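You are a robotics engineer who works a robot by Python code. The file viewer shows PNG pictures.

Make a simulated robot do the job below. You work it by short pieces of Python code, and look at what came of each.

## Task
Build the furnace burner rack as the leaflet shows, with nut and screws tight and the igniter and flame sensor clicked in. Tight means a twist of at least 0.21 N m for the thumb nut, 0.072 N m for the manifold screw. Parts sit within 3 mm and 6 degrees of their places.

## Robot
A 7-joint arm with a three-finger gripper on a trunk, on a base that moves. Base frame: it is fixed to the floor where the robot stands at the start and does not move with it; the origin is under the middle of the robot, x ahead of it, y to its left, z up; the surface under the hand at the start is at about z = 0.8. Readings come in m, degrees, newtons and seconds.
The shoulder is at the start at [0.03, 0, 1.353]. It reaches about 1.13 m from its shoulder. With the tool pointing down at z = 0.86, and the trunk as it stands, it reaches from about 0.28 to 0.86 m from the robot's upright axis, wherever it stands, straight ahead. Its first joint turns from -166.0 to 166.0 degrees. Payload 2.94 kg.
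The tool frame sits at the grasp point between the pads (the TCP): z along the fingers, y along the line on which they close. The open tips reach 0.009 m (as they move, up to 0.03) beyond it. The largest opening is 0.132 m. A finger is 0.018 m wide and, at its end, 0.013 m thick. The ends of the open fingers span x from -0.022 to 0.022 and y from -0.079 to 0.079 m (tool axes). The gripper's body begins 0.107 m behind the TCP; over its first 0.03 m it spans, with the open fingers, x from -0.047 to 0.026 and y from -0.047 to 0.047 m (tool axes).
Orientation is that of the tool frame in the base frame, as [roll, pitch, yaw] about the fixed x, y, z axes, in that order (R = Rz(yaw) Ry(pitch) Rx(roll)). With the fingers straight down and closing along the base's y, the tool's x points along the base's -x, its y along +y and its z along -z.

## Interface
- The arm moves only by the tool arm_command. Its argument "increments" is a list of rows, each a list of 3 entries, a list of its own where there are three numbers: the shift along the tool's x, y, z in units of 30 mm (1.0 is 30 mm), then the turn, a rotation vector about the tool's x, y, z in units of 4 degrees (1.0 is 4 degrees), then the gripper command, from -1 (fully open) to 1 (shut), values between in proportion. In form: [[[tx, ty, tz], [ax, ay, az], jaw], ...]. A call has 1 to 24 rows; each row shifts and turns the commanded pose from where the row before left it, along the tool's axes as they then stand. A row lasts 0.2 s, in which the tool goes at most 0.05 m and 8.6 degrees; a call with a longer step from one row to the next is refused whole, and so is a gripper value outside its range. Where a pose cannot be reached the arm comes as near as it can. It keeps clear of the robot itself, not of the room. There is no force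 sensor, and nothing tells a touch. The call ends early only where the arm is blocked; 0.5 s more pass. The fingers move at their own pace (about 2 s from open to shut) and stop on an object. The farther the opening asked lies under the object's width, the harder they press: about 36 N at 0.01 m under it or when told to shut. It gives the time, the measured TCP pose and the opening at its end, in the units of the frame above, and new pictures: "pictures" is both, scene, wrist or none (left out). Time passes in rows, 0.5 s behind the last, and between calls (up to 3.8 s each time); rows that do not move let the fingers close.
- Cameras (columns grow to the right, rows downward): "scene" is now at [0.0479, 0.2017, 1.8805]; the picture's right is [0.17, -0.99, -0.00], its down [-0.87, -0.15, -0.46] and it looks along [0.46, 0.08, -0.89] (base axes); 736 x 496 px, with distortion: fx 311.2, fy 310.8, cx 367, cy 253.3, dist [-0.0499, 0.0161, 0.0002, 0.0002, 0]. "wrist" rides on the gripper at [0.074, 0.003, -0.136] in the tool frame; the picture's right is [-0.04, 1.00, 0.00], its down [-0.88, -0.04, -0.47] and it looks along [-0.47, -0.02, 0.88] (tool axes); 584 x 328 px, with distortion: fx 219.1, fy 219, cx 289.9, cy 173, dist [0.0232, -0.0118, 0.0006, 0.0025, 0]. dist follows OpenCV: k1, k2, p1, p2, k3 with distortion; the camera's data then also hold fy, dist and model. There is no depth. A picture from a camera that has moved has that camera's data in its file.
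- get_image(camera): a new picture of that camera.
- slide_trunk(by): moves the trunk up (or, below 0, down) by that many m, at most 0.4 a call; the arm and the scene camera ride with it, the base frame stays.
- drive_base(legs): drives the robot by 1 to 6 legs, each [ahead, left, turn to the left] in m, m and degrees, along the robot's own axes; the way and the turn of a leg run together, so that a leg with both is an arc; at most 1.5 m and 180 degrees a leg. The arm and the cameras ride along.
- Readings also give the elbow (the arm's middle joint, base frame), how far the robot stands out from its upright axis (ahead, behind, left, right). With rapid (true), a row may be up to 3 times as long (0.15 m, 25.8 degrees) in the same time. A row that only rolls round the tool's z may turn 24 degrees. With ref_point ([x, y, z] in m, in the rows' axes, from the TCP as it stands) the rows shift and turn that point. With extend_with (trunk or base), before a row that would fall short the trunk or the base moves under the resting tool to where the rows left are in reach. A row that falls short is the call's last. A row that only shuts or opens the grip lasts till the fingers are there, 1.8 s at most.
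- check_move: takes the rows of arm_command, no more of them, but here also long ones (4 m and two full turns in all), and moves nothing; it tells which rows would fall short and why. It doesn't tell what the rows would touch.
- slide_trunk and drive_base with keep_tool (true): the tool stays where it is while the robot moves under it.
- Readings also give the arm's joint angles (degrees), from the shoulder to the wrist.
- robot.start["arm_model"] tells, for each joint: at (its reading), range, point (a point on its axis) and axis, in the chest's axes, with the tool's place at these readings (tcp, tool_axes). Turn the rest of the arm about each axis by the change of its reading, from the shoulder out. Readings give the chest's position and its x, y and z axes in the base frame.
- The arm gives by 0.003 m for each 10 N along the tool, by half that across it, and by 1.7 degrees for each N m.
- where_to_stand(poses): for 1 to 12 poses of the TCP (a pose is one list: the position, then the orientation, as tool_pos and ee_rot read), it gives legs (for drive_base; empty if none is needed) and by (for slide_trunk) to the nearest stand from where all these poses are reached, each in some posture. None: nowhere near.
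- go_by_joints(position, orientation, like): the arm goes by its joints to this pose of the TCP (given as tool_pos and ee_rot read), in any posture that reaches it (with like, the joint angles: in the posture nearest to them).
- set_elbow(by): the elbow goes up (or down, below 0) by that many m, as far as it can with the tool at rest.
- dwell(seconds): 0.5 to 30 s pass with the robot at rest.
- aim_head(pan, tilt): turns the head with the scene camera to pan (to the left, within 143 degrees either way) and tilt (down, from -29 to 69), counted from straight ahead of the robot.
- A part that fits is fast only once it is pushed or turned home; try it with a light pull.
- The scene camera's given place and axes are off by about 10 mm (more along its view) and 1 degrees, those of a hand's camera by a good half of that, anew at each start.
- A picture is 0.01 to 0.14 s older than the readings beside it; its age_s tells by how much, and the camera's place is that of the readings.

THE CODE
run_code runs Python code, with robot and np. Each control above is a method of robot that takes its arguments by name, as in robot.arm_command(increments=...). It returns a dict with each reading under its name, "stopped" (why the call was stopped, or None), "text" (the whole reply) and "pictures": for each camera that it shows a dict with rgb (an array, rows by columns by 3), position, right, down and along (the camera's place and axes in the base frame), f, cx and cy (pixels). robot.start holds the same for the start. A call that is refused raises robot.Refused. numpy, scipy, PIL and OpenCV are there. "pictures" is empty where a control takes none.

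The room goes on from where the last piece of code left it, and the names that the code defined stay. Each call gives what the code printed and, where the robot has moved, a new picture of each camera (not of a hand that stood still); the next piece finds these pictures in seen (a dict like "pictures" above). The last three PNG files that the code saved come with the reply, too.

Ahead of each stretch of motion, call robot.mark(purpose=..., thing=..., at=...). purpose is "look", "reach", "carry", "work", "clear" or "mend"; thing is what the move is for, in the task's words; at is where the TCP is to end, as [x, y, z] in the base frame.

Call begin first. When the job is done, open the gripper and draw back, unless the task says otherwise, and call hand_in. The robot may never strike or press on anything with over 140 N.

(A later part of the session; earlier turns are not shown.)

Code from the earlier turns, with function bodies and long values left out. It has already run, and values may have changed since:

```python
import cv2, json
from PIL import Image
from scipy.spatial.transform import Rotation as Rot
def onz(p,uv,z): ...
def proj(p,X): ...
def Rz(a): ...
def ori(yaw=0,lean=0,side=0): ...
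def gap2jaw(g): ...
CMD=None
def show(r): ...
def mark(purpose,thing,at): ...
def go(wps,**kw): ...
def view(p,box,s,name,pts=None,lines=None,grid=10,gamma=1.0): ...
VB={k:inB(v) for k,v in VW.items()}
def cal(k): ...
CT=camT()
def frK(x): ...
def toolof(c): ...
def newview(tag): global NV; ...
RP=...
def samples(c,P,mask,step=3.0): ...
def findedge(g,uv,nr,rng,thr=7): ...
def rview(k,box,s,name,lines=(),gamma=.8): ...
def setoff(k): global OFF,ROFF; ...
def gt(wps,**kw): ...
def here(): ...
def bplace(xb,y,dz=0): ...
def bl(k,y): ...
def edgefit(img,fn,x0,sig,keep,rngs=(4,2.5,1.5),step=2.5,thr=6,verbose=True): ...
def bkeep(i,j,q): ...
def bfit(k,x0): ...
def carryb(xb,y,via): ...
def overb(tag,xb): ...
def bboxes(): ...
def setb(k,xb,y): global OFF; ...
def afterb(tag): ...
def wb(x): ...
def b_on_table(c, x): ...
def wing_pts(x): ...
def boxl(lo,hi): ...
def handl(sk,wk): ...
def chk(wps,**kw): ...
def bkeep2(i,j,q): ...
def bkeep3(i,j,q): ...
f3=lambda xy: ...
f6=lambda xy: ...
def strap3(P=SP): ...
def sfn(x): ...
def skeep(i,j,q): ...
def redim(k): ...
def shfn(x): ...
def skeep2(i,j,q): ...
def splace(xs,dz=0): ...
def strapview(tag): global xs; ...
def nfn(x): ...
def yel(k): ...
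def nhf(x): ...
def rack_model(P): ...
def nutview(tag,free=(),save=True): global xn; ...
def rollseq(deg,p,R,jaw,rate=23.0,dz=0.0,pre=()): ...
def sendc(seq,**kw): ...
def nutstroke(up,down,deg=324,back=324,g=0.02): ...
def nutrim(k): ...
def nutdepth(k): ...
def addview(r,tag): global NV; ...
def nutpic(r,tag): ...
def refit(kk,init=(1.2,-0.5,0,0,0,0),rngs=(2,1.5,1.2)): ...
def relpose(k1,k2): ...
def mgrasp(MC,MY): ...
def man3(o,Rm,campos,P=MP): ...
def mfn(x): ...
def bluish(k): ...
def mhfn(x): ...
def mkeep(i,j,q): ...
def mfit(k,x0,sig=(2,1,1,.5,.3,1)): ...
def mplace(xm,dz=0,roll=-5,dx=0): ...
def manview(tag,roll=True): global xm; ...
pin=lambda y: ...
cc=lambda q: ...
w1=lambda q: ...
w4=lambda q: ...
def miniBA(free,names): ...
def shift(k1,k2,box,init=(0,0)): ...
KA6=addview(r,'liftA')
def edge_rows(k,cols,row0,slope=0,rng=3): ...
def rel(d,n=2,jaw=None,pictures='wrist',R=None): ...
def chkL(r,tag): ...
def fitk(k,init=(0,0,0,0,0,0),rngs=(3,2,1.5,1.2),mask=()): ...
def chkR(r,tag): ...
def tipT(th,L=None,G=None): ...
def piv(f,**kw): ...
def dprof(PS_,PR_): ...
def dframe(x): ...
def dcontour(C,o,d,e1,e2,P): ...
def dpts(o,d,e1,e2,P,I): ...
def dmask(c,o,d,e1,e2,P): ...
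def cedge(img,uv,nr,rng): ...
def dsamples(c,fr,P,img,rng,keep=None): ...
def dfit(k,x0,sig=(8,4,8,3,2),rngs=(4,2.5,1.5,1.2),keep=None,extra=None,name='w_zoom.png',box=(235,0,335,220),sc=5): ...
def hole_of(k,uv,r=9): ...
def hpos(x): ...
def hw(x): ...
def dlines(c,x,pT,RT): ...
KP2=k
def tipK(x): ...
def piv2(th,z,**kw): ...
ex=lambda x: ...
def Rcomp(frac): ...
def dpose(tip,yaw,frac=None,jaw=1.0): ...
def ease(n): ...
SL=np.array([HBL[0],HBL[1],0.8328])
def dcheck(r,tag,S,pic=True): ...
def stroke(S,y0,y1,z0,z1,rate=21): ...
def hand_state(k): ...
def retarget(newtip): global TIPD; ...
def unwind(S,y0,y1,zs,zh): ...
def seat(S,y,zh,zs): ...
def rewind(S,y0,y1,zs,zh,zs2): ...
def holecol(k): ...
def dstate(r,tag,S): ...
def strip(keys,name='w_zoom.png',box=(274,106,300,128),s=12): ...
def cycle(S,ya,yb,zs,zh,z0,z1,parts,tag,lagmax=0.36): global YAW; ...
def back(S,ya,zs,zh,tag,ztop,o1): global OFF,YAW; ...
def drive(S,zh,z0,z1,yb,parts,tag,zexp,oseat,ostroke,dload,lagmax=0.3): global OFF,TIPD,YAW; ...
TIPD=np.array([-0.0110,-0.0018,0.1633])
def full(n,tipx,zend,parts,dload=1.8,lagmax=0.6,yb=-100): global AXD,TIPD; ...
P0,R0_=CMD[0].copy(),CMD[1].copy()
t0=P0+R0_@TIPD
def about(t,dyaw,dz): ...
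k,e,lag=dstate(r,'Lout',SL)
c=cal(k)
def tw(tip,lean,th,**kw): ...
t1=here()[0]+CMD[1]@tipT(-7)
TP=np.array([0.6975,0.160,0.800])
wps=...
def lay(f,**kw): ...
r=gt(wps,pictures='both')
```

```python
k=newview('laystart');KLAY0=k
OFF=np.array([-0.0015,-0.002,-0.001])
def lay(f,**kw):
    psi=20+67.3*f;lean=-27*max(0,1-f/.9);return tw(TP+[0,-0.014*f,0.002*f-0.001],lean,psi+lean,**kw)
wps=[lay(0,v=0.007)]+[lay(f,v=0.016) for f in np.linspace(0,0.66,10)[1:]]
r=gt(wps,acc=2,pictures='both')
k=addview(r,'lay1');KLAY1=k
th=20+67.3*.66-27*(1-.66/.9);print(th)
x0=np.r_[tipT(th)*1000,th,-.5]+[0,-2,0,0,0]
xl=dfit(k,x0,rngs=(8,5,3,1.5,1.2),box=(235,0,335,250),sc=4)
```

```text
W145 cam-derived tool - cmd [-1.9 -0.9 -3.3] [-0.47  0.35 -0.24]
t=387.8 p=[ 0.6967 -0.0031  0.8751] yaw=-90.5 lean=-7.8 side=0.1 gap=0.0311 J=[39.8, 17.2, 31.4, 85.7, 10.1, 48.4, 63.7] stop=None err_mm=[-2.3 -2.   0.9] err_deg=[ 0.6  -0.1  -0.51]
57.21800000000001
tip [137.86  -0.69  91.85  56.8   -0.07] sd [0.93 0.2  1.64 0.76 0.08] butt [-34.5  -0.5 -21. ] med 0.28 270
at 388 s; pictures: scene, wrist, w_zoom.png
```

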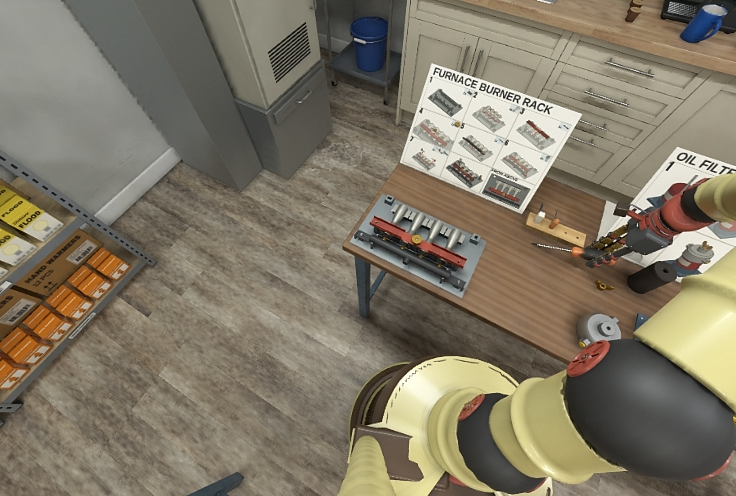

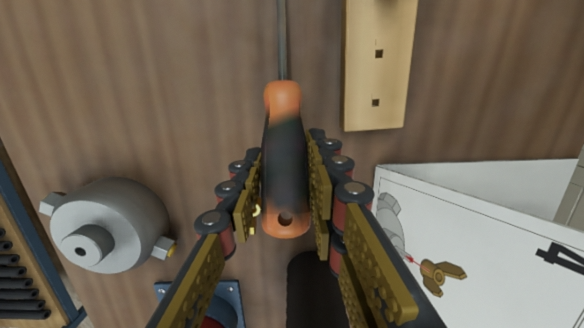

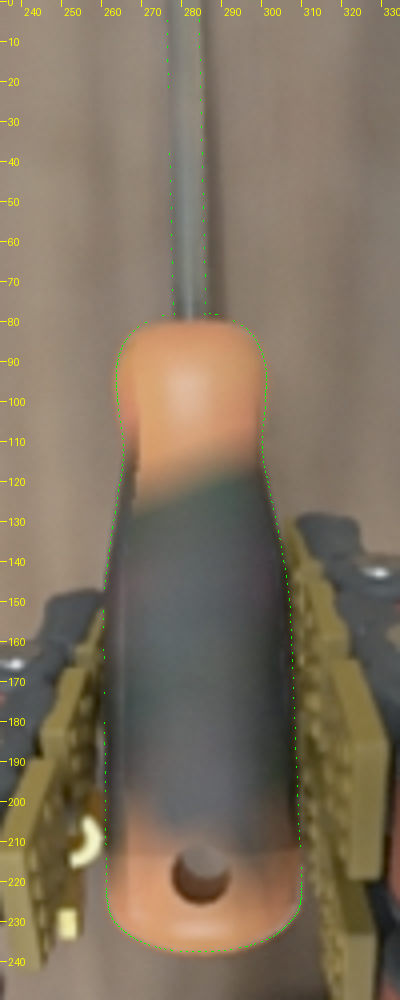

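```python
OFF=np.array([-0.0022,-0.0022,0.0005])
end=dict(p=np.array([0.6972,-0.0165,0.8297]),R=ori(-90),v=0.008)
wps=[lay(f,v=0.014) for f in(0.73,0.80)]+[end]
r=gt(wps,acc=2)
mark('clear','screwdriver',end['p']+[0,0,0.05])
JAW=gap2jaw(0.0338)
r=robot.arm_command(increments=[[[0,0,0],[0,0,0],JAW]]*2,pictures='both');last=r;show(r)
k=addview(r,'lay2');KLAY2=k
xl=dfit(k,np.array([164,-1,22,87,0]),rngs=(8,5,3,1.5,1.2),box=(235,0,335,250),sc=4)
```

```text
t=389.4 p=[ 0.6968 -0.016   0.8298] yaw=-90.4 lean=-0.5 side=-0.1 gap=0.0311 J=[37.7, 19.3, 33.6, 85.8, 0.8, 41.4, 71.9] stop=None err_mm=[-2.6 -1.7  0.6] err_deg=[ 0.5  0.1 -0.4]
t=390.4 p=[ 0.6969 -0.016   0.8294] yaw=-90.3 lean=-0.1 side=-0.0 gap=0.0333 J=[37.6, 19.1, 33.7, 86.1, 0.2, 40.9, 72.5] stop=None err_mm=[-2.5 -1.7  0.2] err_deg=[ 0.1 -0.  -0.3]
tip [167.62  -3.02  21.91  85.89  -0.72] sd [0.54 0.35 3.78 1.25 0.13] butt [-37.8  -0.4   7.1] med 0.33 164
at 390 s; pictures: scene, wrist, w_zoom.png
```

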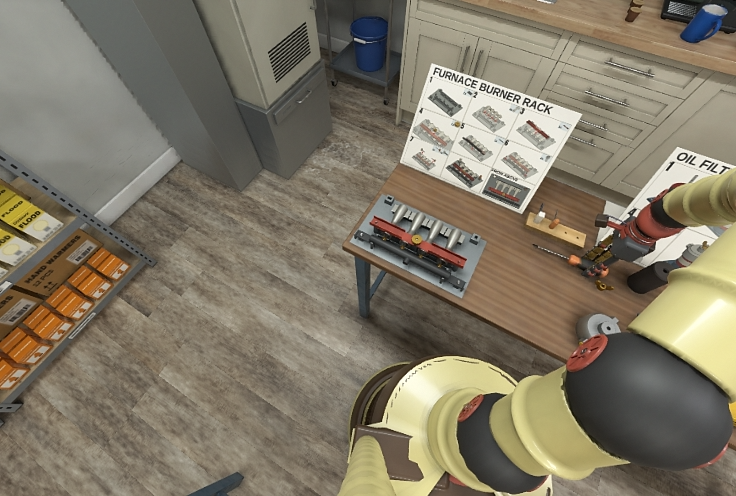

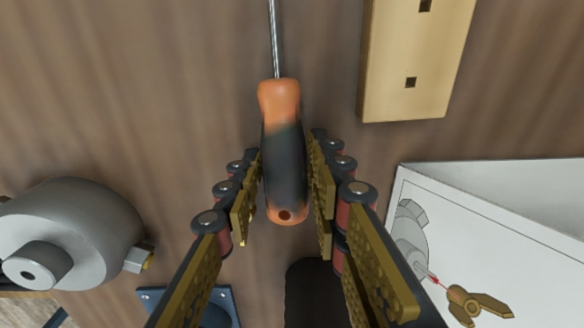

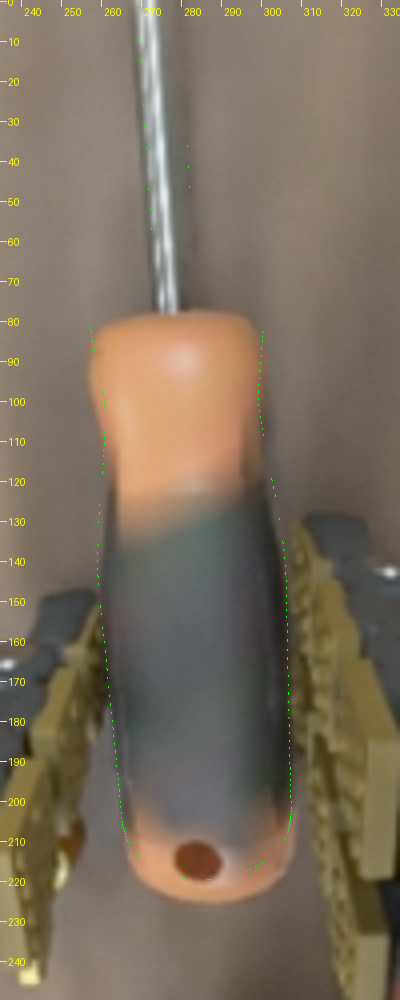

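```python
def rect(k,o,a,b,w,h,s,name=None,gamma=.8):
    c=cal(k);xx,yy=np.meshgrid(np.arange(int(w*s))/s,np.arange(int(h*s))/s);X=np.array(o)+xx[...,None]*np.array(a)/1000+yy[...,None]*np.array(b)/1000
    uv=proj(c,X.reshape(-1,3)).reshape(*xx.shape,2).astype(np.float32);im=cv2.remap(c['rgb'],uv[...,0],uv[...,1],cv2.INTER_CUBIC);im=(255*(im/255.)**gamma).astype(np.uint8)
    if name:Image.fromarray(im).save(name)
    return im
up=np.array([np.sin(np.radians(30)),0,np.cos(np.radians(30))])
o=np.array([0.785,0.625,0.8])+up*0.105
a=rect(KP2,np.array([0.785,0.36,0.8])+up*0.105,[0,-1,0],-up,165,105,5)
b=rect('W137',o,[0,-1,0],-up,165,105,5)
Image.fromarray(np.vstack([a,b])).save('w_zoom.png')
view(VB[KLAY0],(315,90,410,175),10,'w_zoom2.png',grid=10,gamma=.8)
view(VB[KA6],(355,100,470,200),9,'r.png',grid=10,gamma=.8)
```

```text
at 390 s; pictures: w_zoom.png, w_zoom2.png, r.png
```

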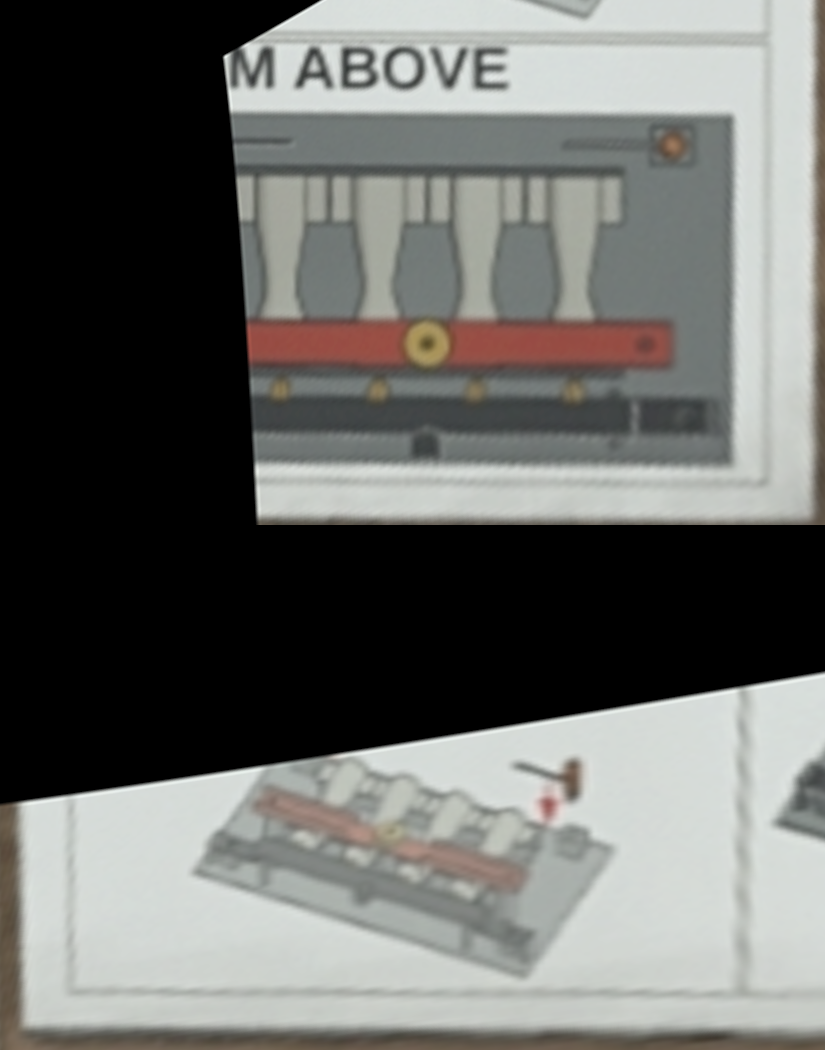

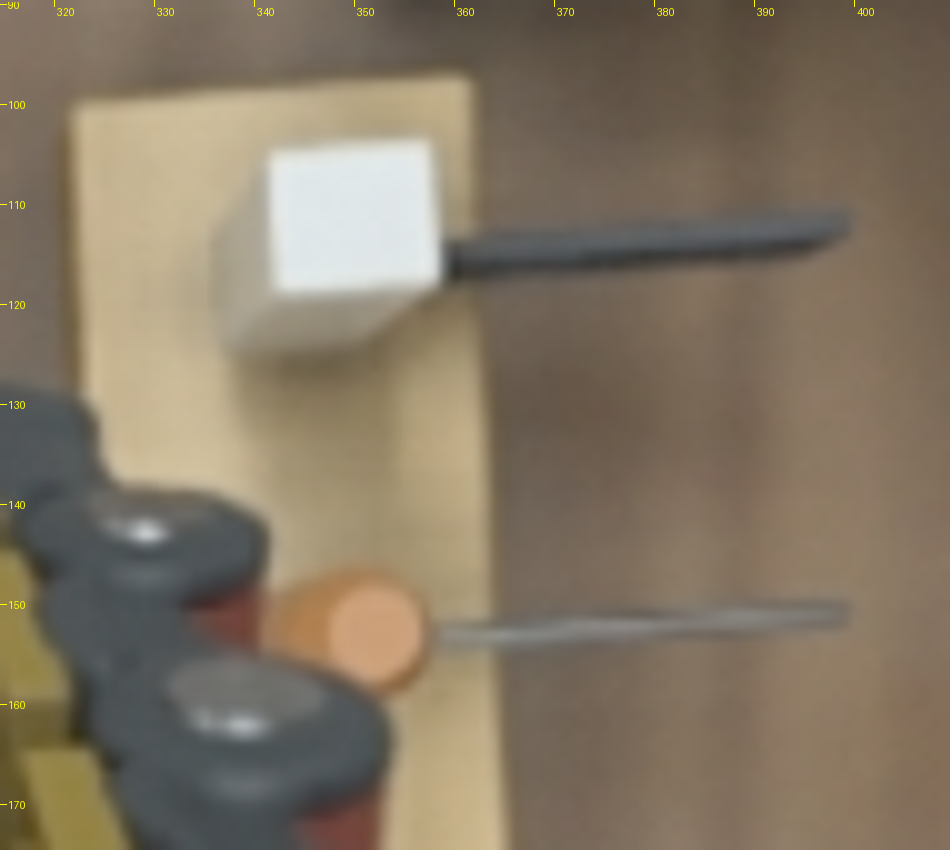

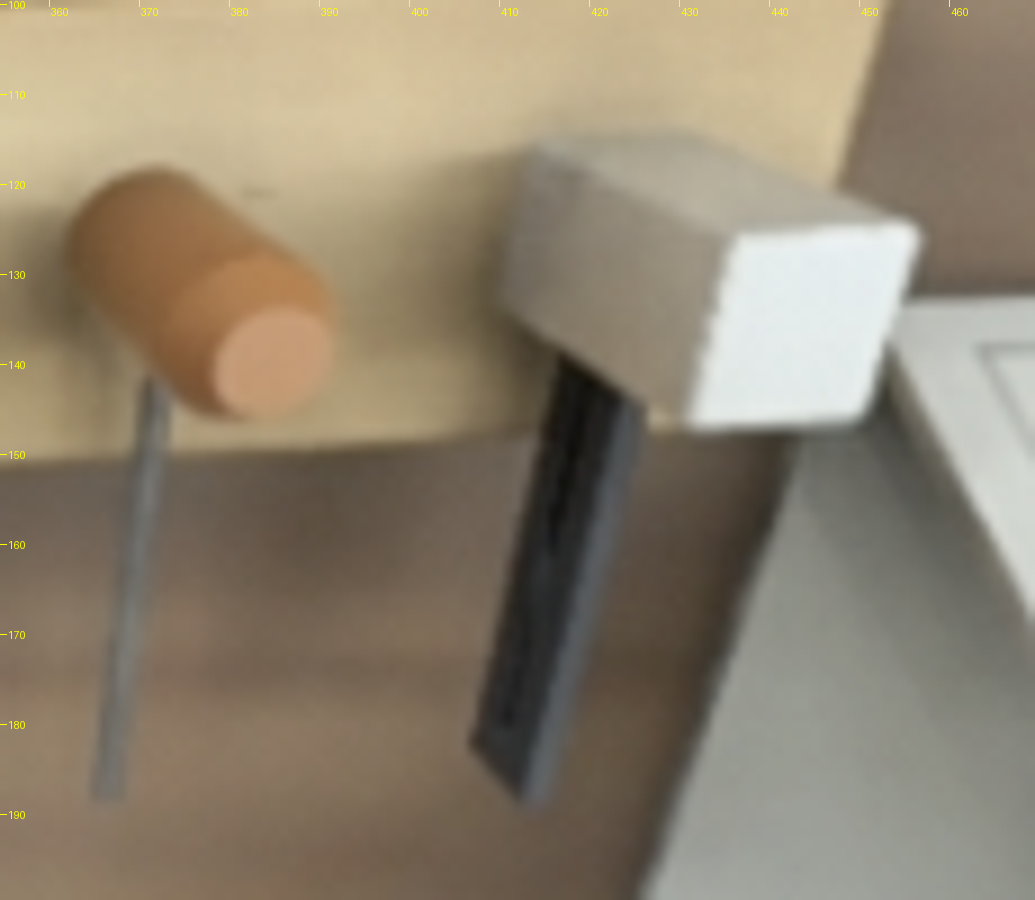

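```python
c=cal(KLAY0);q=onz(c,[(341.6,104.6),(357.6,103.5),(358.8,117.9),(342.5,118.8)],0.8566);print(q,q.mean(0))
c=cal(KA6);q2=onz(c,[(435.7,125.7),(456.8,124.3),(450.3,145.5),(430.7,147.2)],0.8566);print(q2,q2.mean(0))
IG=np.array([0.7675,0.159,0.8566])
P0=CMD[0].copy();Rr=CMD[1].copy();j=gap2jaw(0.043)
sendc([(P0,Rr,j)],quiet=True)
mark('reach','igniter',IG+[0,0,0.005])
p0=here()[0]
wps=[dict(p=p0+[0,0,0.04],R=ori(-90),v=0.02),dict(p=p0+[0.012,0.03,0.075],R=ori(-72),jaw=gap2jaw(0.036),v=0.03,w=7.5),dict(p=IG+[-0.003,-0.008,0.058],R=ori(0),jaw=gap2jaw(0.028),v=0.035,w=7.5),dict(p=IG+[0,0,0.04],v=0.015)]
r=gt(wps,pictures='both')
k=addview(r,'ighover');KI1=k
view(VB[k],(235,105,345,235),7.5,'w_zoom.png',grid=10,gamma=0.9,pts=[proj(cal(k),IG)])
```

```text
[[0.757  0.1656 0.8566]
 [0.7741 0.166  0.8566]
 [0.7751 0.1506 0.8566]
 [0.7577 0.1504 0.8566]] [0.7659 0.1581 0.8566]
[[0.7584 0.1497 0.8566]
 [0.7578 0.1652 0.8566]
 [0.775  0.1658 0.8566]
 [0.776  0.1508 0.8566]] [0.7668 0.1579 0.8566]
t=395.4 p=[0.7679 0.1605 0.8954] yaw=-0.1 lean=-0.3 side=-0.4 gap=0.0283 J=[19.8, 20.7, 28.3, 80.1, -0.5, 50.8, 0.6] stop=None err_mm=[-1.8 -0.7 -0.7] err_deg=[-0.4  0.3 -0.1]
at 395 s; pictures: scene, wrist, w_zoom.png
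```

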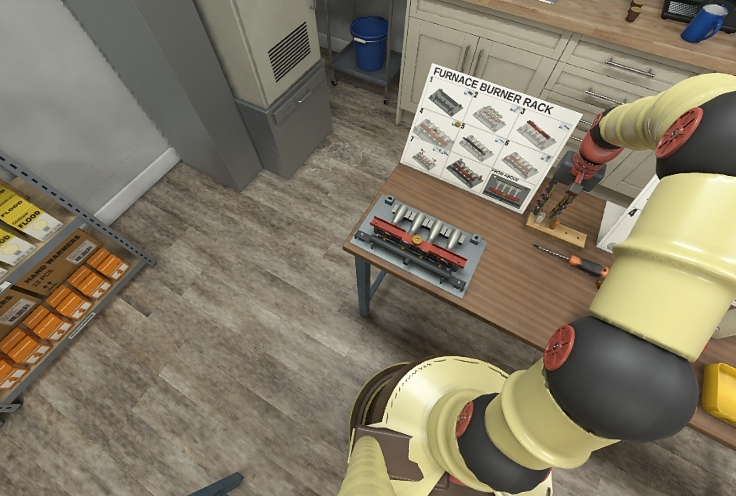

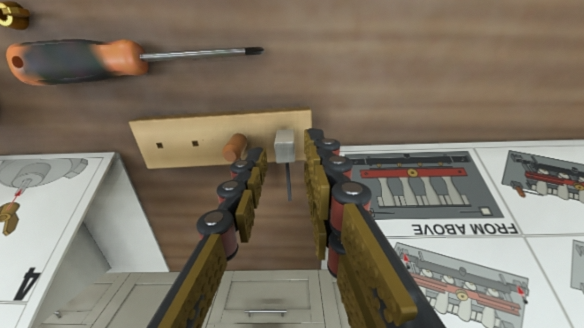

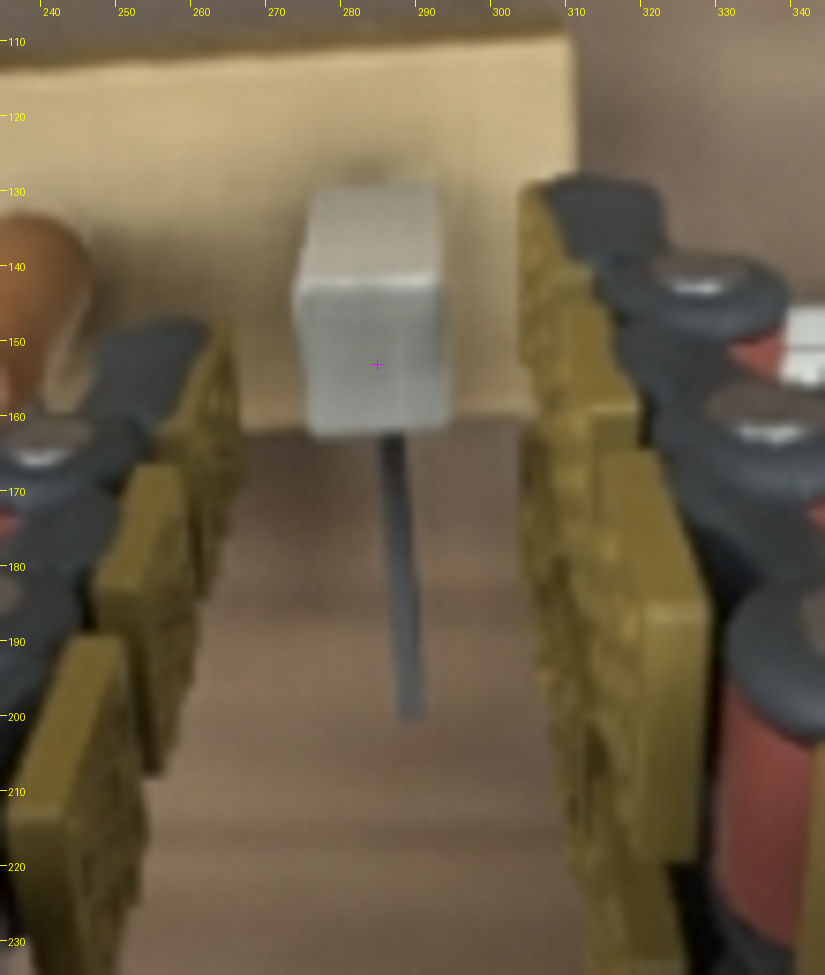

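```python
def igm(x,W=0.016,Lx=0.018):
    # x: top centre (mm, tool), rx, ry, rz (deg); part frame = tool axes, z down from the top
    R=Rot.from_euler('xyz',x[3:6],degrees=True).as_matrix();o=np.array(x[:3])/1000;return lambda q:o+np.array(q,float)@R.T
def iglines(x):
    f=igm(x);a=x[7]/2000;b=x[6]/2000;H=x[8]/1000
    L=[[(a,-b,0),(a,b,0),(-a,b,0),(-a,-b,0),(a,-b,0)],[(a,-b,0),(a,-b,H),(a,b,H),(a,b,0)],[(-.020,-.0016,.0165),(-.062,-.0016,.0165),(-.062,.0016,.0165),(-.020,.0016,.0165)]]
    return [proj(CT,f(l)) for l in L]
x=edgefit(VB[KI1],iglines,[0.5,-1,39,0,0,-1,16,18,36],[3,3,.7,.5,.5,3,1,1,1],lambda i,j,uv:not(i==2 and j==1),rngs=(3,2,1.5,1.2),step=1.5);XI1=x
view(VB[KI1],(255,115,315,210),10,'w_zoom.png',grid=10,gamma=0.9,lines=iglines(x))
c=cal(KI1);print(toolof(c)[0])
d=onz(c,[(264,50.5),(146,57.5),(8,55)],np.array([.8076,.8125,.825]));print(d)
```

```text
edgefit [-1.32 -1.41 39.   -0.21 -0.05 -2.39 15.79 16.96 35.85] sd [0.31 0.12 0.69 0.39 0.43 0.24 0.24 0.22 0.89] n 116 med 0.17
[0.7659 0.1604 0.8958]
[[ 0.6934  0.1432  0.8076]
 [ 0.695   0.0434  0.8125]
 [ 0.688  -0.0617  0.825 ]]
at 395 s; pictures: w_zoom.png
```

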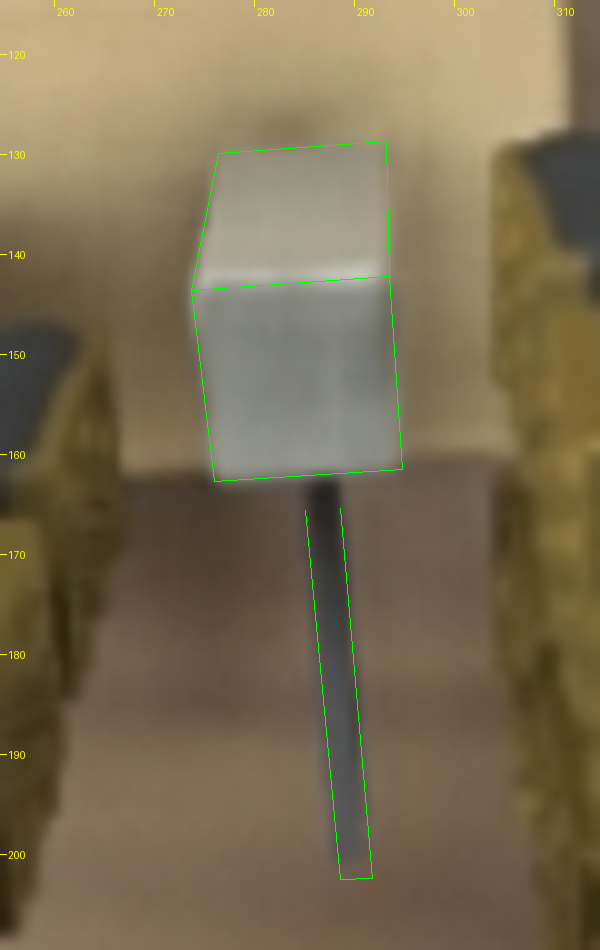

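```python
P0=CMD[0].copy();Rg=ori(2.1);d=np.array([0.0008,-0.0014,0])
r=go([dict(p=P0+d+[0,0,-0.010],R=Rg,v=0.012),dict(p=P0+d+[0,0,-0.0345],v=0.012)],acc=2,pictures='wrist')
k=addview(r,'igat');KI2=k
x=edgefit(VB[k],iglines,[0,0,4.5,0,0,0,15.8,17.6,36],[2,2,1,.5,.5,1.5,.2,.3,.5],lambda i,j,uv:not(i==2 and j==1),rngs=(3,2,1.5,1.2),step=1.5)
if abs(x[0])<2.2 and abs(x[1])<2:
    mark('work','igniter',here()[0])
    JAW=1.0;r=robot.arm_command(increments=[[[0,0,0],[0,0,0],JAW]]*2,pictures='wrist');last=r;show(r);k=addview(r,'iggrip');KI3=k
    x=edgefit(VB[k],iglines,[x[0],0,x[2],0,0,0,15.8,17.6,36],[2,1,1,.5,.5,1.5,.2,.3,.5],lambda i,j,uv:not(i==2 and j==1),rngs=(2,1.5,1.2),step=1.5);XI3=x
view(VB[k],(255,125,315,235),9,'w_zoom.png',grid=10,gamma=0.9,lines=iglines(x))
```

```text
t=396.7 p=[0.7697 0.1571 0.86  ] yaw=1.9 lean=-0.2 side=-0.1 gap=0.0283 J=[20.1, 23.0, 29.7, 79.7, -0.1, 47.5, -2.1] stop=None err_mm=[-0.8 -2.7 -1.6] err_deg=[-0.11  0.2  -0.2 ]
edgefit [ 0.55  0.66  4.97 -0.16  0.11 -0.   15.83 17.28 35.95] sd [0.45 0.07 0.81 0.27 0.46 0.18 0.13 0.2  0.49] n 139 med 0.21
t=397.8 p=[0.7692 0.1574 0.8602] yaw=1.9 lean=-0.2 side=-0.1 gap=0.0158 J=[20.1, 23.0, 29.7, 79.7, 0.0, 47.6, -2.1] stop=None err_mm=[-1.3 -2.4 -1.4] err_deg=[-0.11  0.2  -0.2 ]
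edgefit [-0.24 -0.91  5.7  -0.33  0.07 -0.61 15.72 17.14 35.91] sd [0.43 0.08 0.8  0.29 0.37 0.16 0.13 0.18 0.46] n 147 med 0.17
at 398 s; pictures: scene, wrist, w_zoom.png
```

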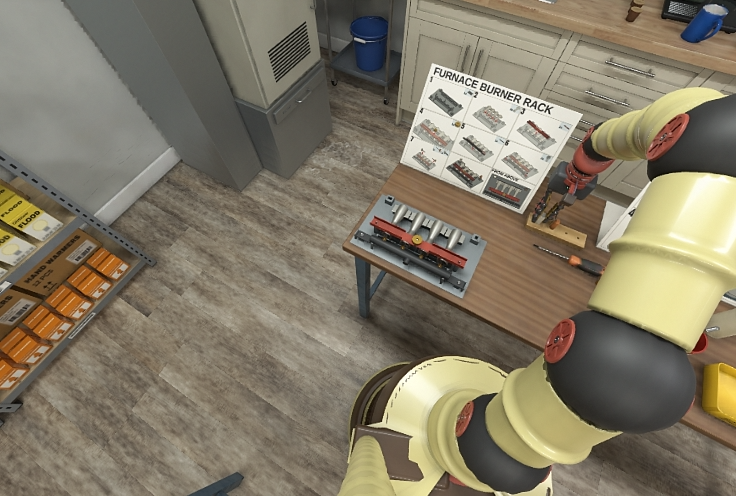

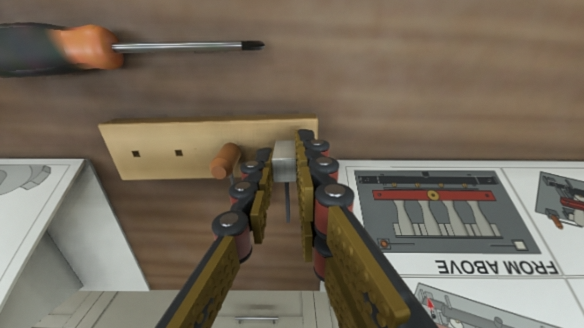

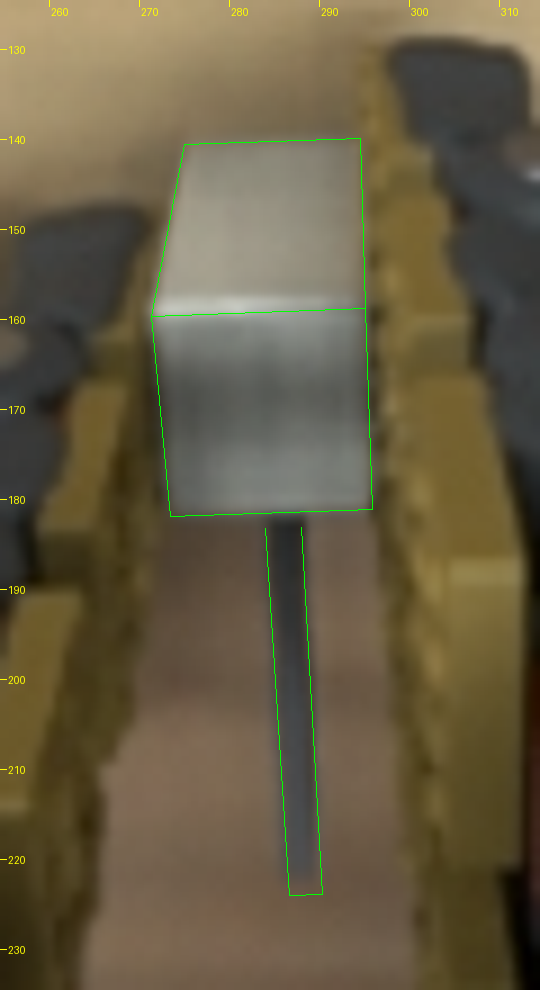

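```python
SKL=frK([RP['sx'],RP['sy'],RP['sz']]);SKR=frK([RP['sx'],-RP['sy'],RP['sz']]);print(SKL,SKR)
mark('carry','igniter',SKL+[0,0,0.04])
P0=CMD[0].copy()
r=go([dict(p=P0+[0,0,0.020],v=0.008),dict(p=P0+[0,0,0.05],v=0.018)],acc=2,pictures='both')
k=addview(r,'iglift');KI4=k
view(VB[k],(260,110,310,190),12,'w_zoom.png',grid=10,gamma=0.9)
k=newview('iglift2');view(VB['S'+k[1:]],(520,180,590,250),12,'w_zoom2.png',grid=10,gamma=.8)
print(shift(KI1,KI4,(125,112,215,160)))
```

```text
[0.6256 0.5766 0.8222] [0.6243 0.2967 0.8222]
t=399.4 p=[0.7695 0.1586 0.9112] yaw=1.9 lean=-0.2 side=-0.1 gap=0.0158 J=[20.1, 20.2, 27.5, 79.7, -0.1, 52.5, -2.1] stop=None err_mm=[-1.  -1.2 -0.4] err_deg=[-0.11  0.2  -0.2 ]
W152 cam-derived tool - cmd [ -0.9  -3.2 -50.4] [-0.1   0.22 -0.19]
(array([  7.83, -10.32], dtype=float32), 0.953)
at 399 s; pictures: scene, wrist, w_zoom.png, w_zoom2.png
```

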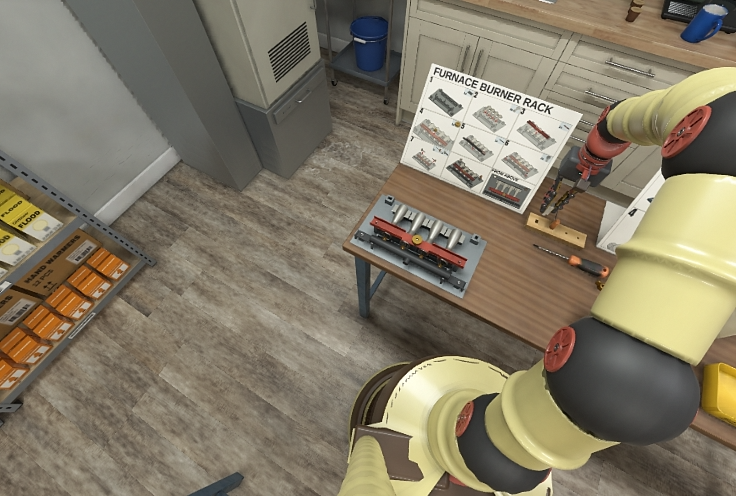

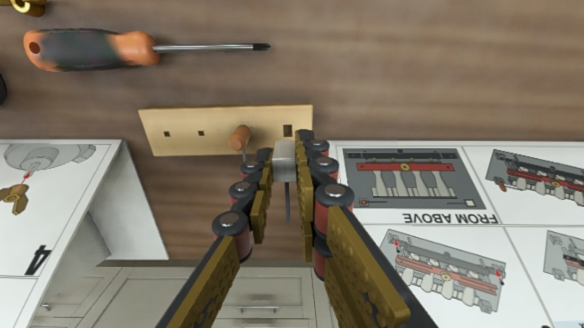

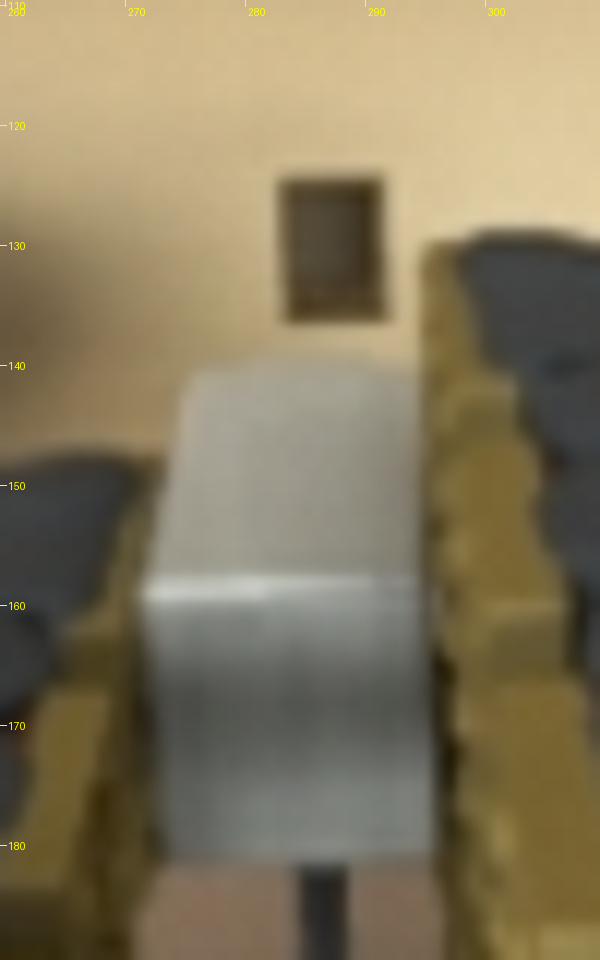

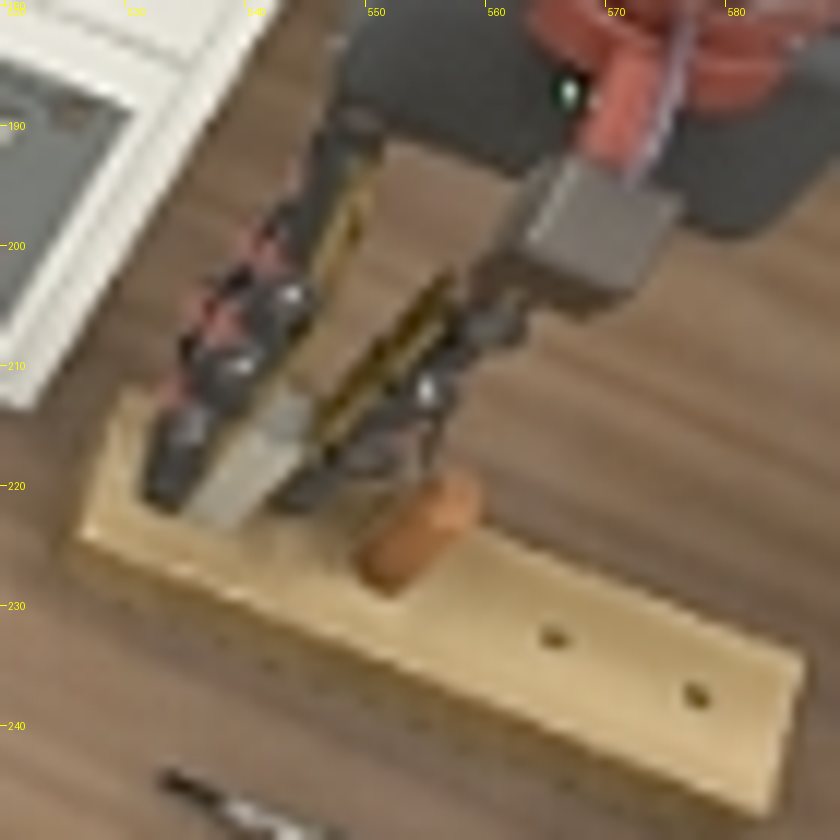

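```python
del VB['W152'],VB['S152']
def iglines2(x):
    f=igm(x);a=x[7]/2000;b=x[6]/2000;H=x[8]/1000
    L=[[(a,-b,0),(a,b,0),(-a,b,0),(-a,-b,0),(a,-b,0)],[(a,-b,0),(a,-b,H),(a,b,H),(a,b,0)],[(-.020,-.0016,.0165),(-.062,-.0016,.0165),(-.062,.0016,.0165),(-.020,.0016,.0165)]]
    return [proj(CT,f(l)) for l in L]
x=edgefit(VB[KI4],iglines,[0.3,-.6,4.8,0,0,-.4,15.8,18,36],[2,1,.6,.4,.4,1.5,.1,.3,.4],lambda i,j,uv:not(i==2 and j==1) and not(i==0 and j==0) and not(i==1 and j==1 and 279<uv[0]<292),rngs=(2,1.5,1.2),step=1.5);XI4=x
for kk,n0,f0,cols in((KI3,119,179.5,range(150,200,3)),(KI4,107,155.5,range(170,220,3))):
    c=cal(kk);n=edge_rows(kk,range(200,300,3),121 if kk==KI3 else 107.3,-0.028,4);f=edge_rows(kk,list(cols),f0,-0.02,4)
    N=onz(c,n,.8207);F=onz(c,f,.8207);a=np.polyfit(N[:,1],N[:,0],1);nn=np.polyval(a,0.159);ff=(F[:,0]-a[0]*(F[:,1]-0.159)).mean()
    print(kk,toolof(c)[0],'near',nn.round(5),a[0].round(4),'far',ff.round(5),'mid',((nn+ff)/2).round(5),'w',(ff-nn).round(5))
print(onz(cal(KI4),[(287.2,130.3),(282.7,124.4),(291.6,124.2),(292,136.3),(283.1,136.5)],.8207))
PEG=np.array([0.0004,-0.0006,0.0548])
OFF=np.array([-0.0014,-0.002,0.0])
RI=ori(-90.6);tgt=SKL+[0,0,0.015]-RI@PEG
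wps=[dict(p=here()[0]+[-0.02,0.02,0.022],R=ori(-6),v=0.025),dict(p=tgt+[0.012,-0.035,0.043],R=RI,v=0.04,w=7.5),dict(p=tgt+[0,0,0.018],v=0.025),dict(p=tgt,v=0.012)]
print(chk(wps)['text'])
mark('carry','igniter',tgt-[0,0,0.029])
r=gt(wps,pictures='both')
k=addview(r,'ighoverS');KI5=k
IM=[[(266,137),(300,137),(300,230),(266,230)]]
c=fitk(k,mask=IM);pT,RT=toolof(c);print('peg-socket',((pT+RT@PEG-SKL)*1000).round(2))
rview(k,(60,90,330,328),3.6,'r.png')
view(c,(260,105,315,165),15,'w_zoom.png',grid=10,gamma=0.8,pts=[proj(c,SKL),proj(CT,PEG)])
```

```text
edgefit [ 0.17 -0.91  5.52 -0.27 -0.13 -0.7  15.66 17.76 35.95] sd [0.35 0.07 0.53 0.25 0.39 0.16 0.08 0.27 0.4 ] n 122 med 0.18
W150 [0.7696 0.1566 0.8612] near 0.74348 -0.0295 far 0.79299 mid 0.76824 w 0.04951
W151 [0.7681 0.1582 0.9108] near 0.74149 -0.0295 far 0.79074 mid 0.76611 w 0.04925
[[0.7664 0.1582 0.8207]
 [0.7603 0.1537 0.8207]
 [0.7601 0.1626 0.8207]
 [0.7727 0.1631 0.8207]
 [0.773  0.154  0.8207]]
every row is in reach
every row is in reach
t=404.2 p=[0.6265 0.5764 0.8894] yaw=-90.9 lean=0.2 side=0.0 gap=0.0158 J=[-20.7, 22.8, 27.8, 78.0, -0.1, 51.2, 131.5] stop=None err_mm=[-1.1 -1.8 -2.6] err_deg=[-0.2  0.  -0.3]
W153 252 med 0.25 nz [ 1.01 -1.55  0.48  0.06 -0.14 -0.01] ('tool-cmd', array([ 0.1, -2.9, -2.2]), array([-0.08, -0.  , -0.33]))
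peg-socket [ 1.53 -0.96 12.8 ]
at 404 s; pictures: scene, wrist, r.png, w_zoom.png
```

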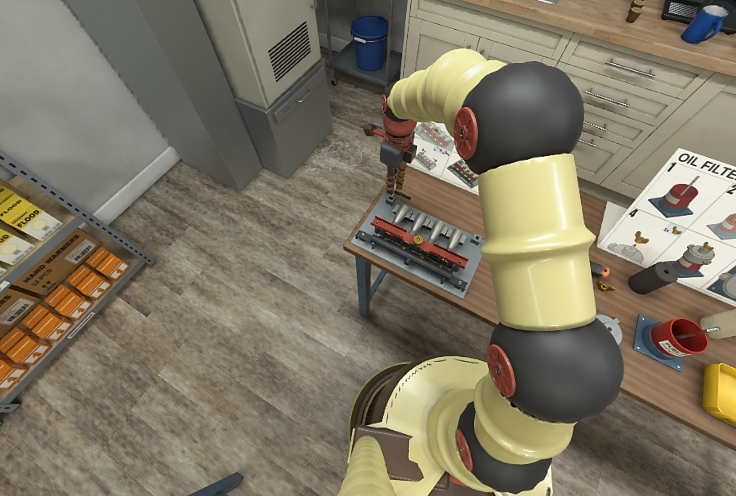

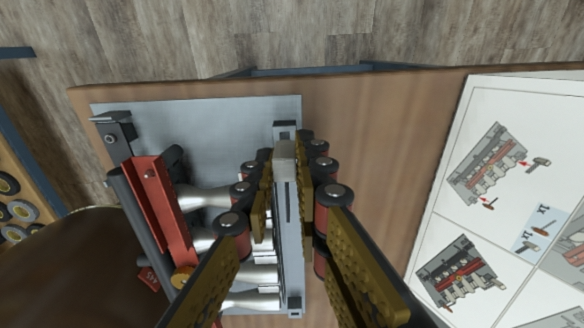

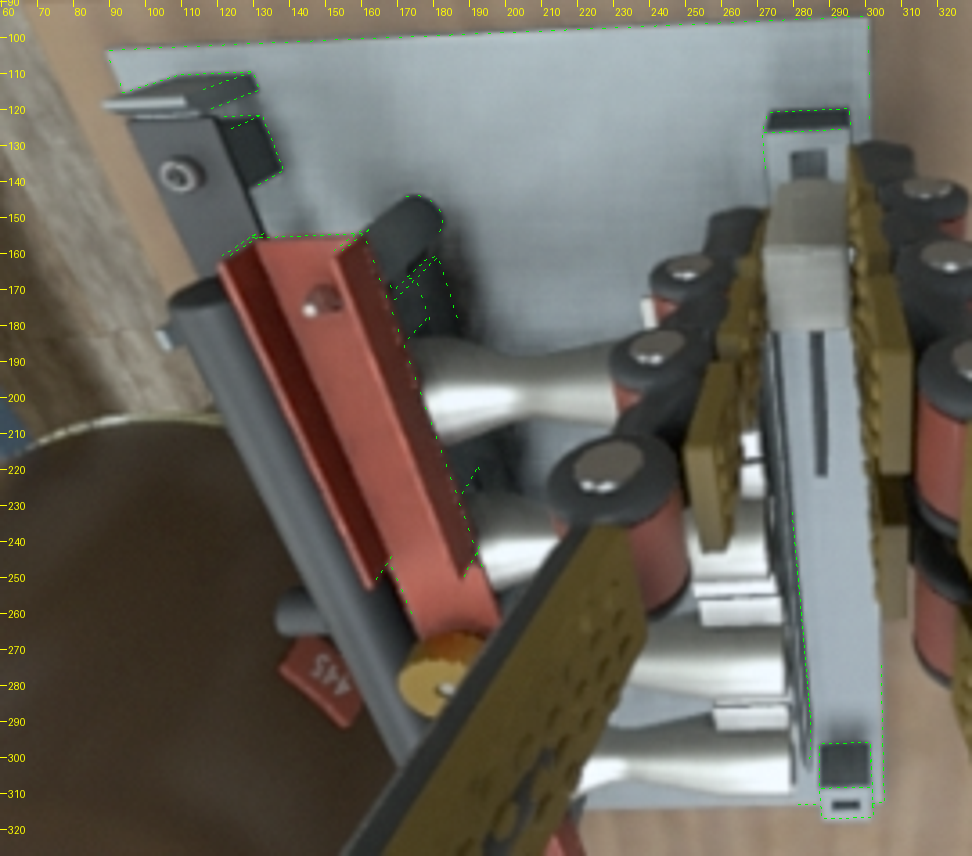

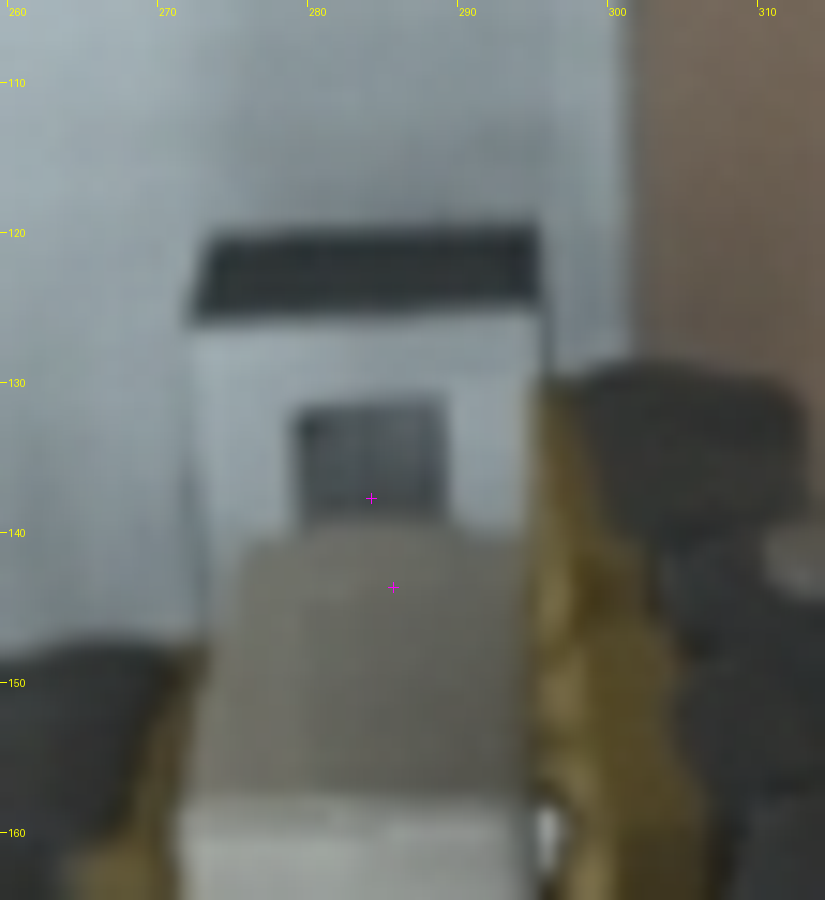

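```python
PEG=np.array([0.0006,-0.0007,0.0548]);print(proj(CT,PEG+[.006,0,0]))
def pchk(r,tag,SK,mask,box=(260,115,315,165)):
    k=addview(r,tag);c=fitk(k,mask=mask);pT,RT=toolof(c);e=(pT+RT@PEG-SK)*1000;print(tag,'peg-socket',e.round(2),'tcp z',pT[2].round(4),'cmd z',CMD[0][2].round(4))
    view(c,box,15,'w_zoom.png',grid=10,gamma=0.8,pts=[proj(c,SK),proj(CT,PEG)]);return k,e
P0=CMD[0].copy();Rr=CMD[1].copy();d=np.array([-1.45,0.75,-10.8])
r=sendc([(P0+d*np.array(f)/1000,Rr,JAW) for f in[(.8,.8,.35),(1,1,.8),(1,1,1)]],pictures='wrist')
k,e=pchk(r,'igmouth',SKL,IM)
```

```text
[285.3596 136.9112]
t=405.1 p=[0.6251 0.5776 0.8787] yaw=-90.9 lean=0.2 side=0.0 gap=0.0158 J=[-20.8, 23.4, 28.3, 78.0, -0.1, 50.2, 131.6] stop=None err_mm=[-1.1 -1.4 -2.5] err_deg=[-0.2  0.  -0.3]
W154 257 med 0.22 nz [ 0.72  0.19  1.32  0.03 -0.11 -0.09] ('tool-cmd', array([ 0.3, -2.5, -2.1]), array([-0.11,  0.02, -0.39]))
igmouth peg-socket [0.11 0.35 2.07] tcp z 0.8791 cmd z 0.8812
at 405 s; pictures: scene, wrist, w_zoom.png
```

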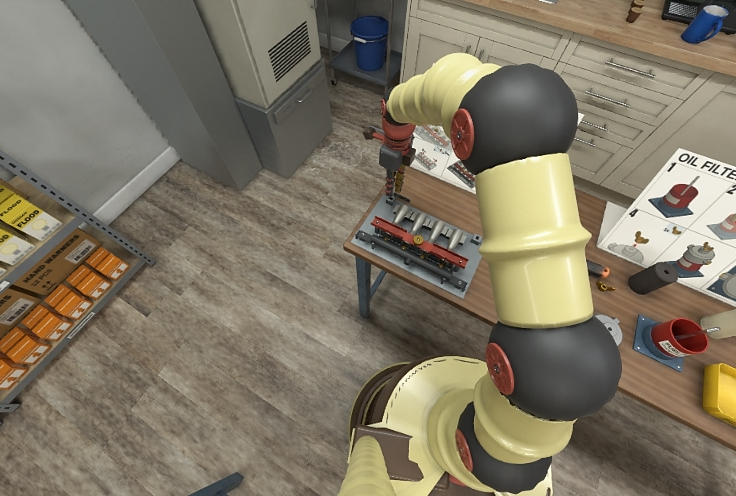

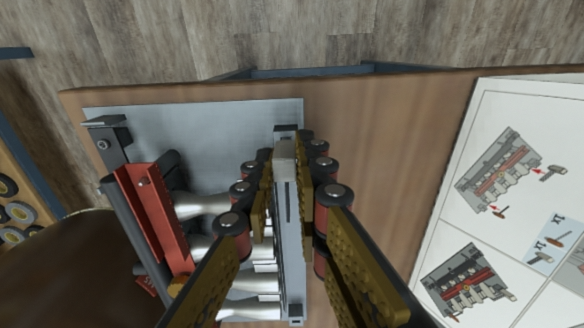

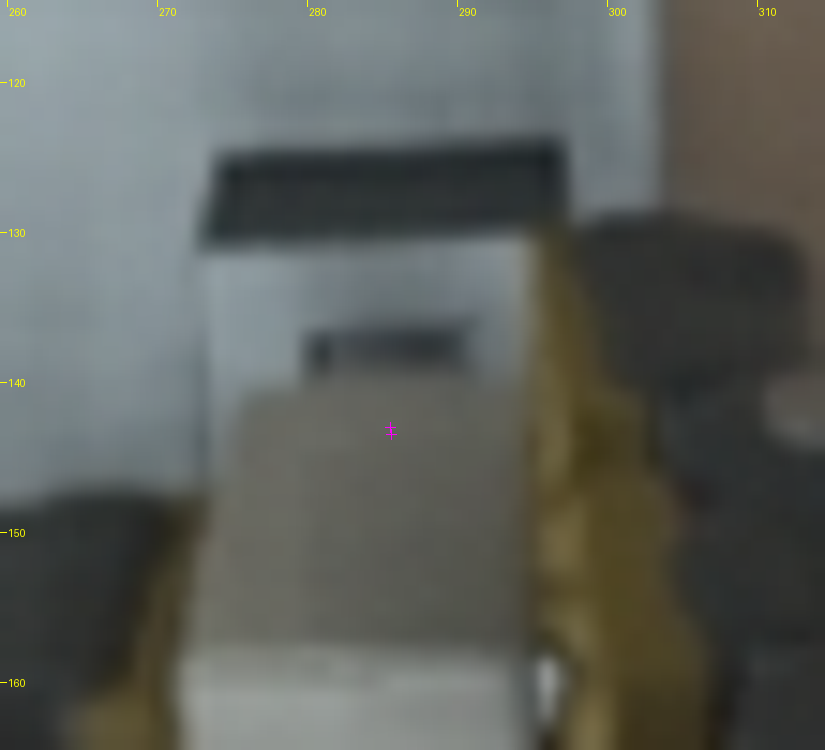

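```python
P0=CMD[0].copy();Rr=CMD[1].copy()
r=sendc([(P0+np.array(d)/1000,Rr,JAW) for d in[(-0.1,-0.25,-3),(-0.1,-0.3,-6),(-0.1,-0.3,-9),(-0.1,-0.3,-12)]],pictures='wrist')
k,e=pchk(r,'igin',SKL,IM)
def igstate(k): return edgefit(VB[k],iglines,XI4,[1,.5,2,.4,.6,1,.02,.02,.02],lambda i,j,uv:not(i==2 and j==1) and not(i==0 and j==0) and not(i==1 and j==1 and 279<uv[0]<292),rngs=(2.5,1.5,1.2),step=1.5)
x=igstate(k)
```

```text
t=406.3 p=[0.6254 0.5771 0.8677] yaw=-90.9 lean=0.3 side=-0.0 gap=0.0158 J=[-20.9, 24.0, 28.7, 78.0, -0.2, 49.2, 131.8] stop=None err_mm=[-0.7 -1.6 -1.5] err_deg=[-0.3  0.  -0.3]
W155 252 med 0.24 nz [ 0.54 -0.12  0.12  0.07 -0.12 -0.12] ('tool-cmd', array([ 0. , -2.5, -1.3]), array([-0.2 , -0.09, -0.36]))
igin peg-socket [-0.12 -0.04 -9.12] tcp z 0.8679 cmd z 0.8692
edgefit [ 0.26 -0.89  5.56 -0.74 -0.4  -0.31 15.66 17.76 35.95] sd [0.47 0.08 0.79 0.3  0.53 0.15 0.02 0.02 0.02] n 118 med 0.17
at 406 s; pictures: scene, wrist, w_zoom.png
```

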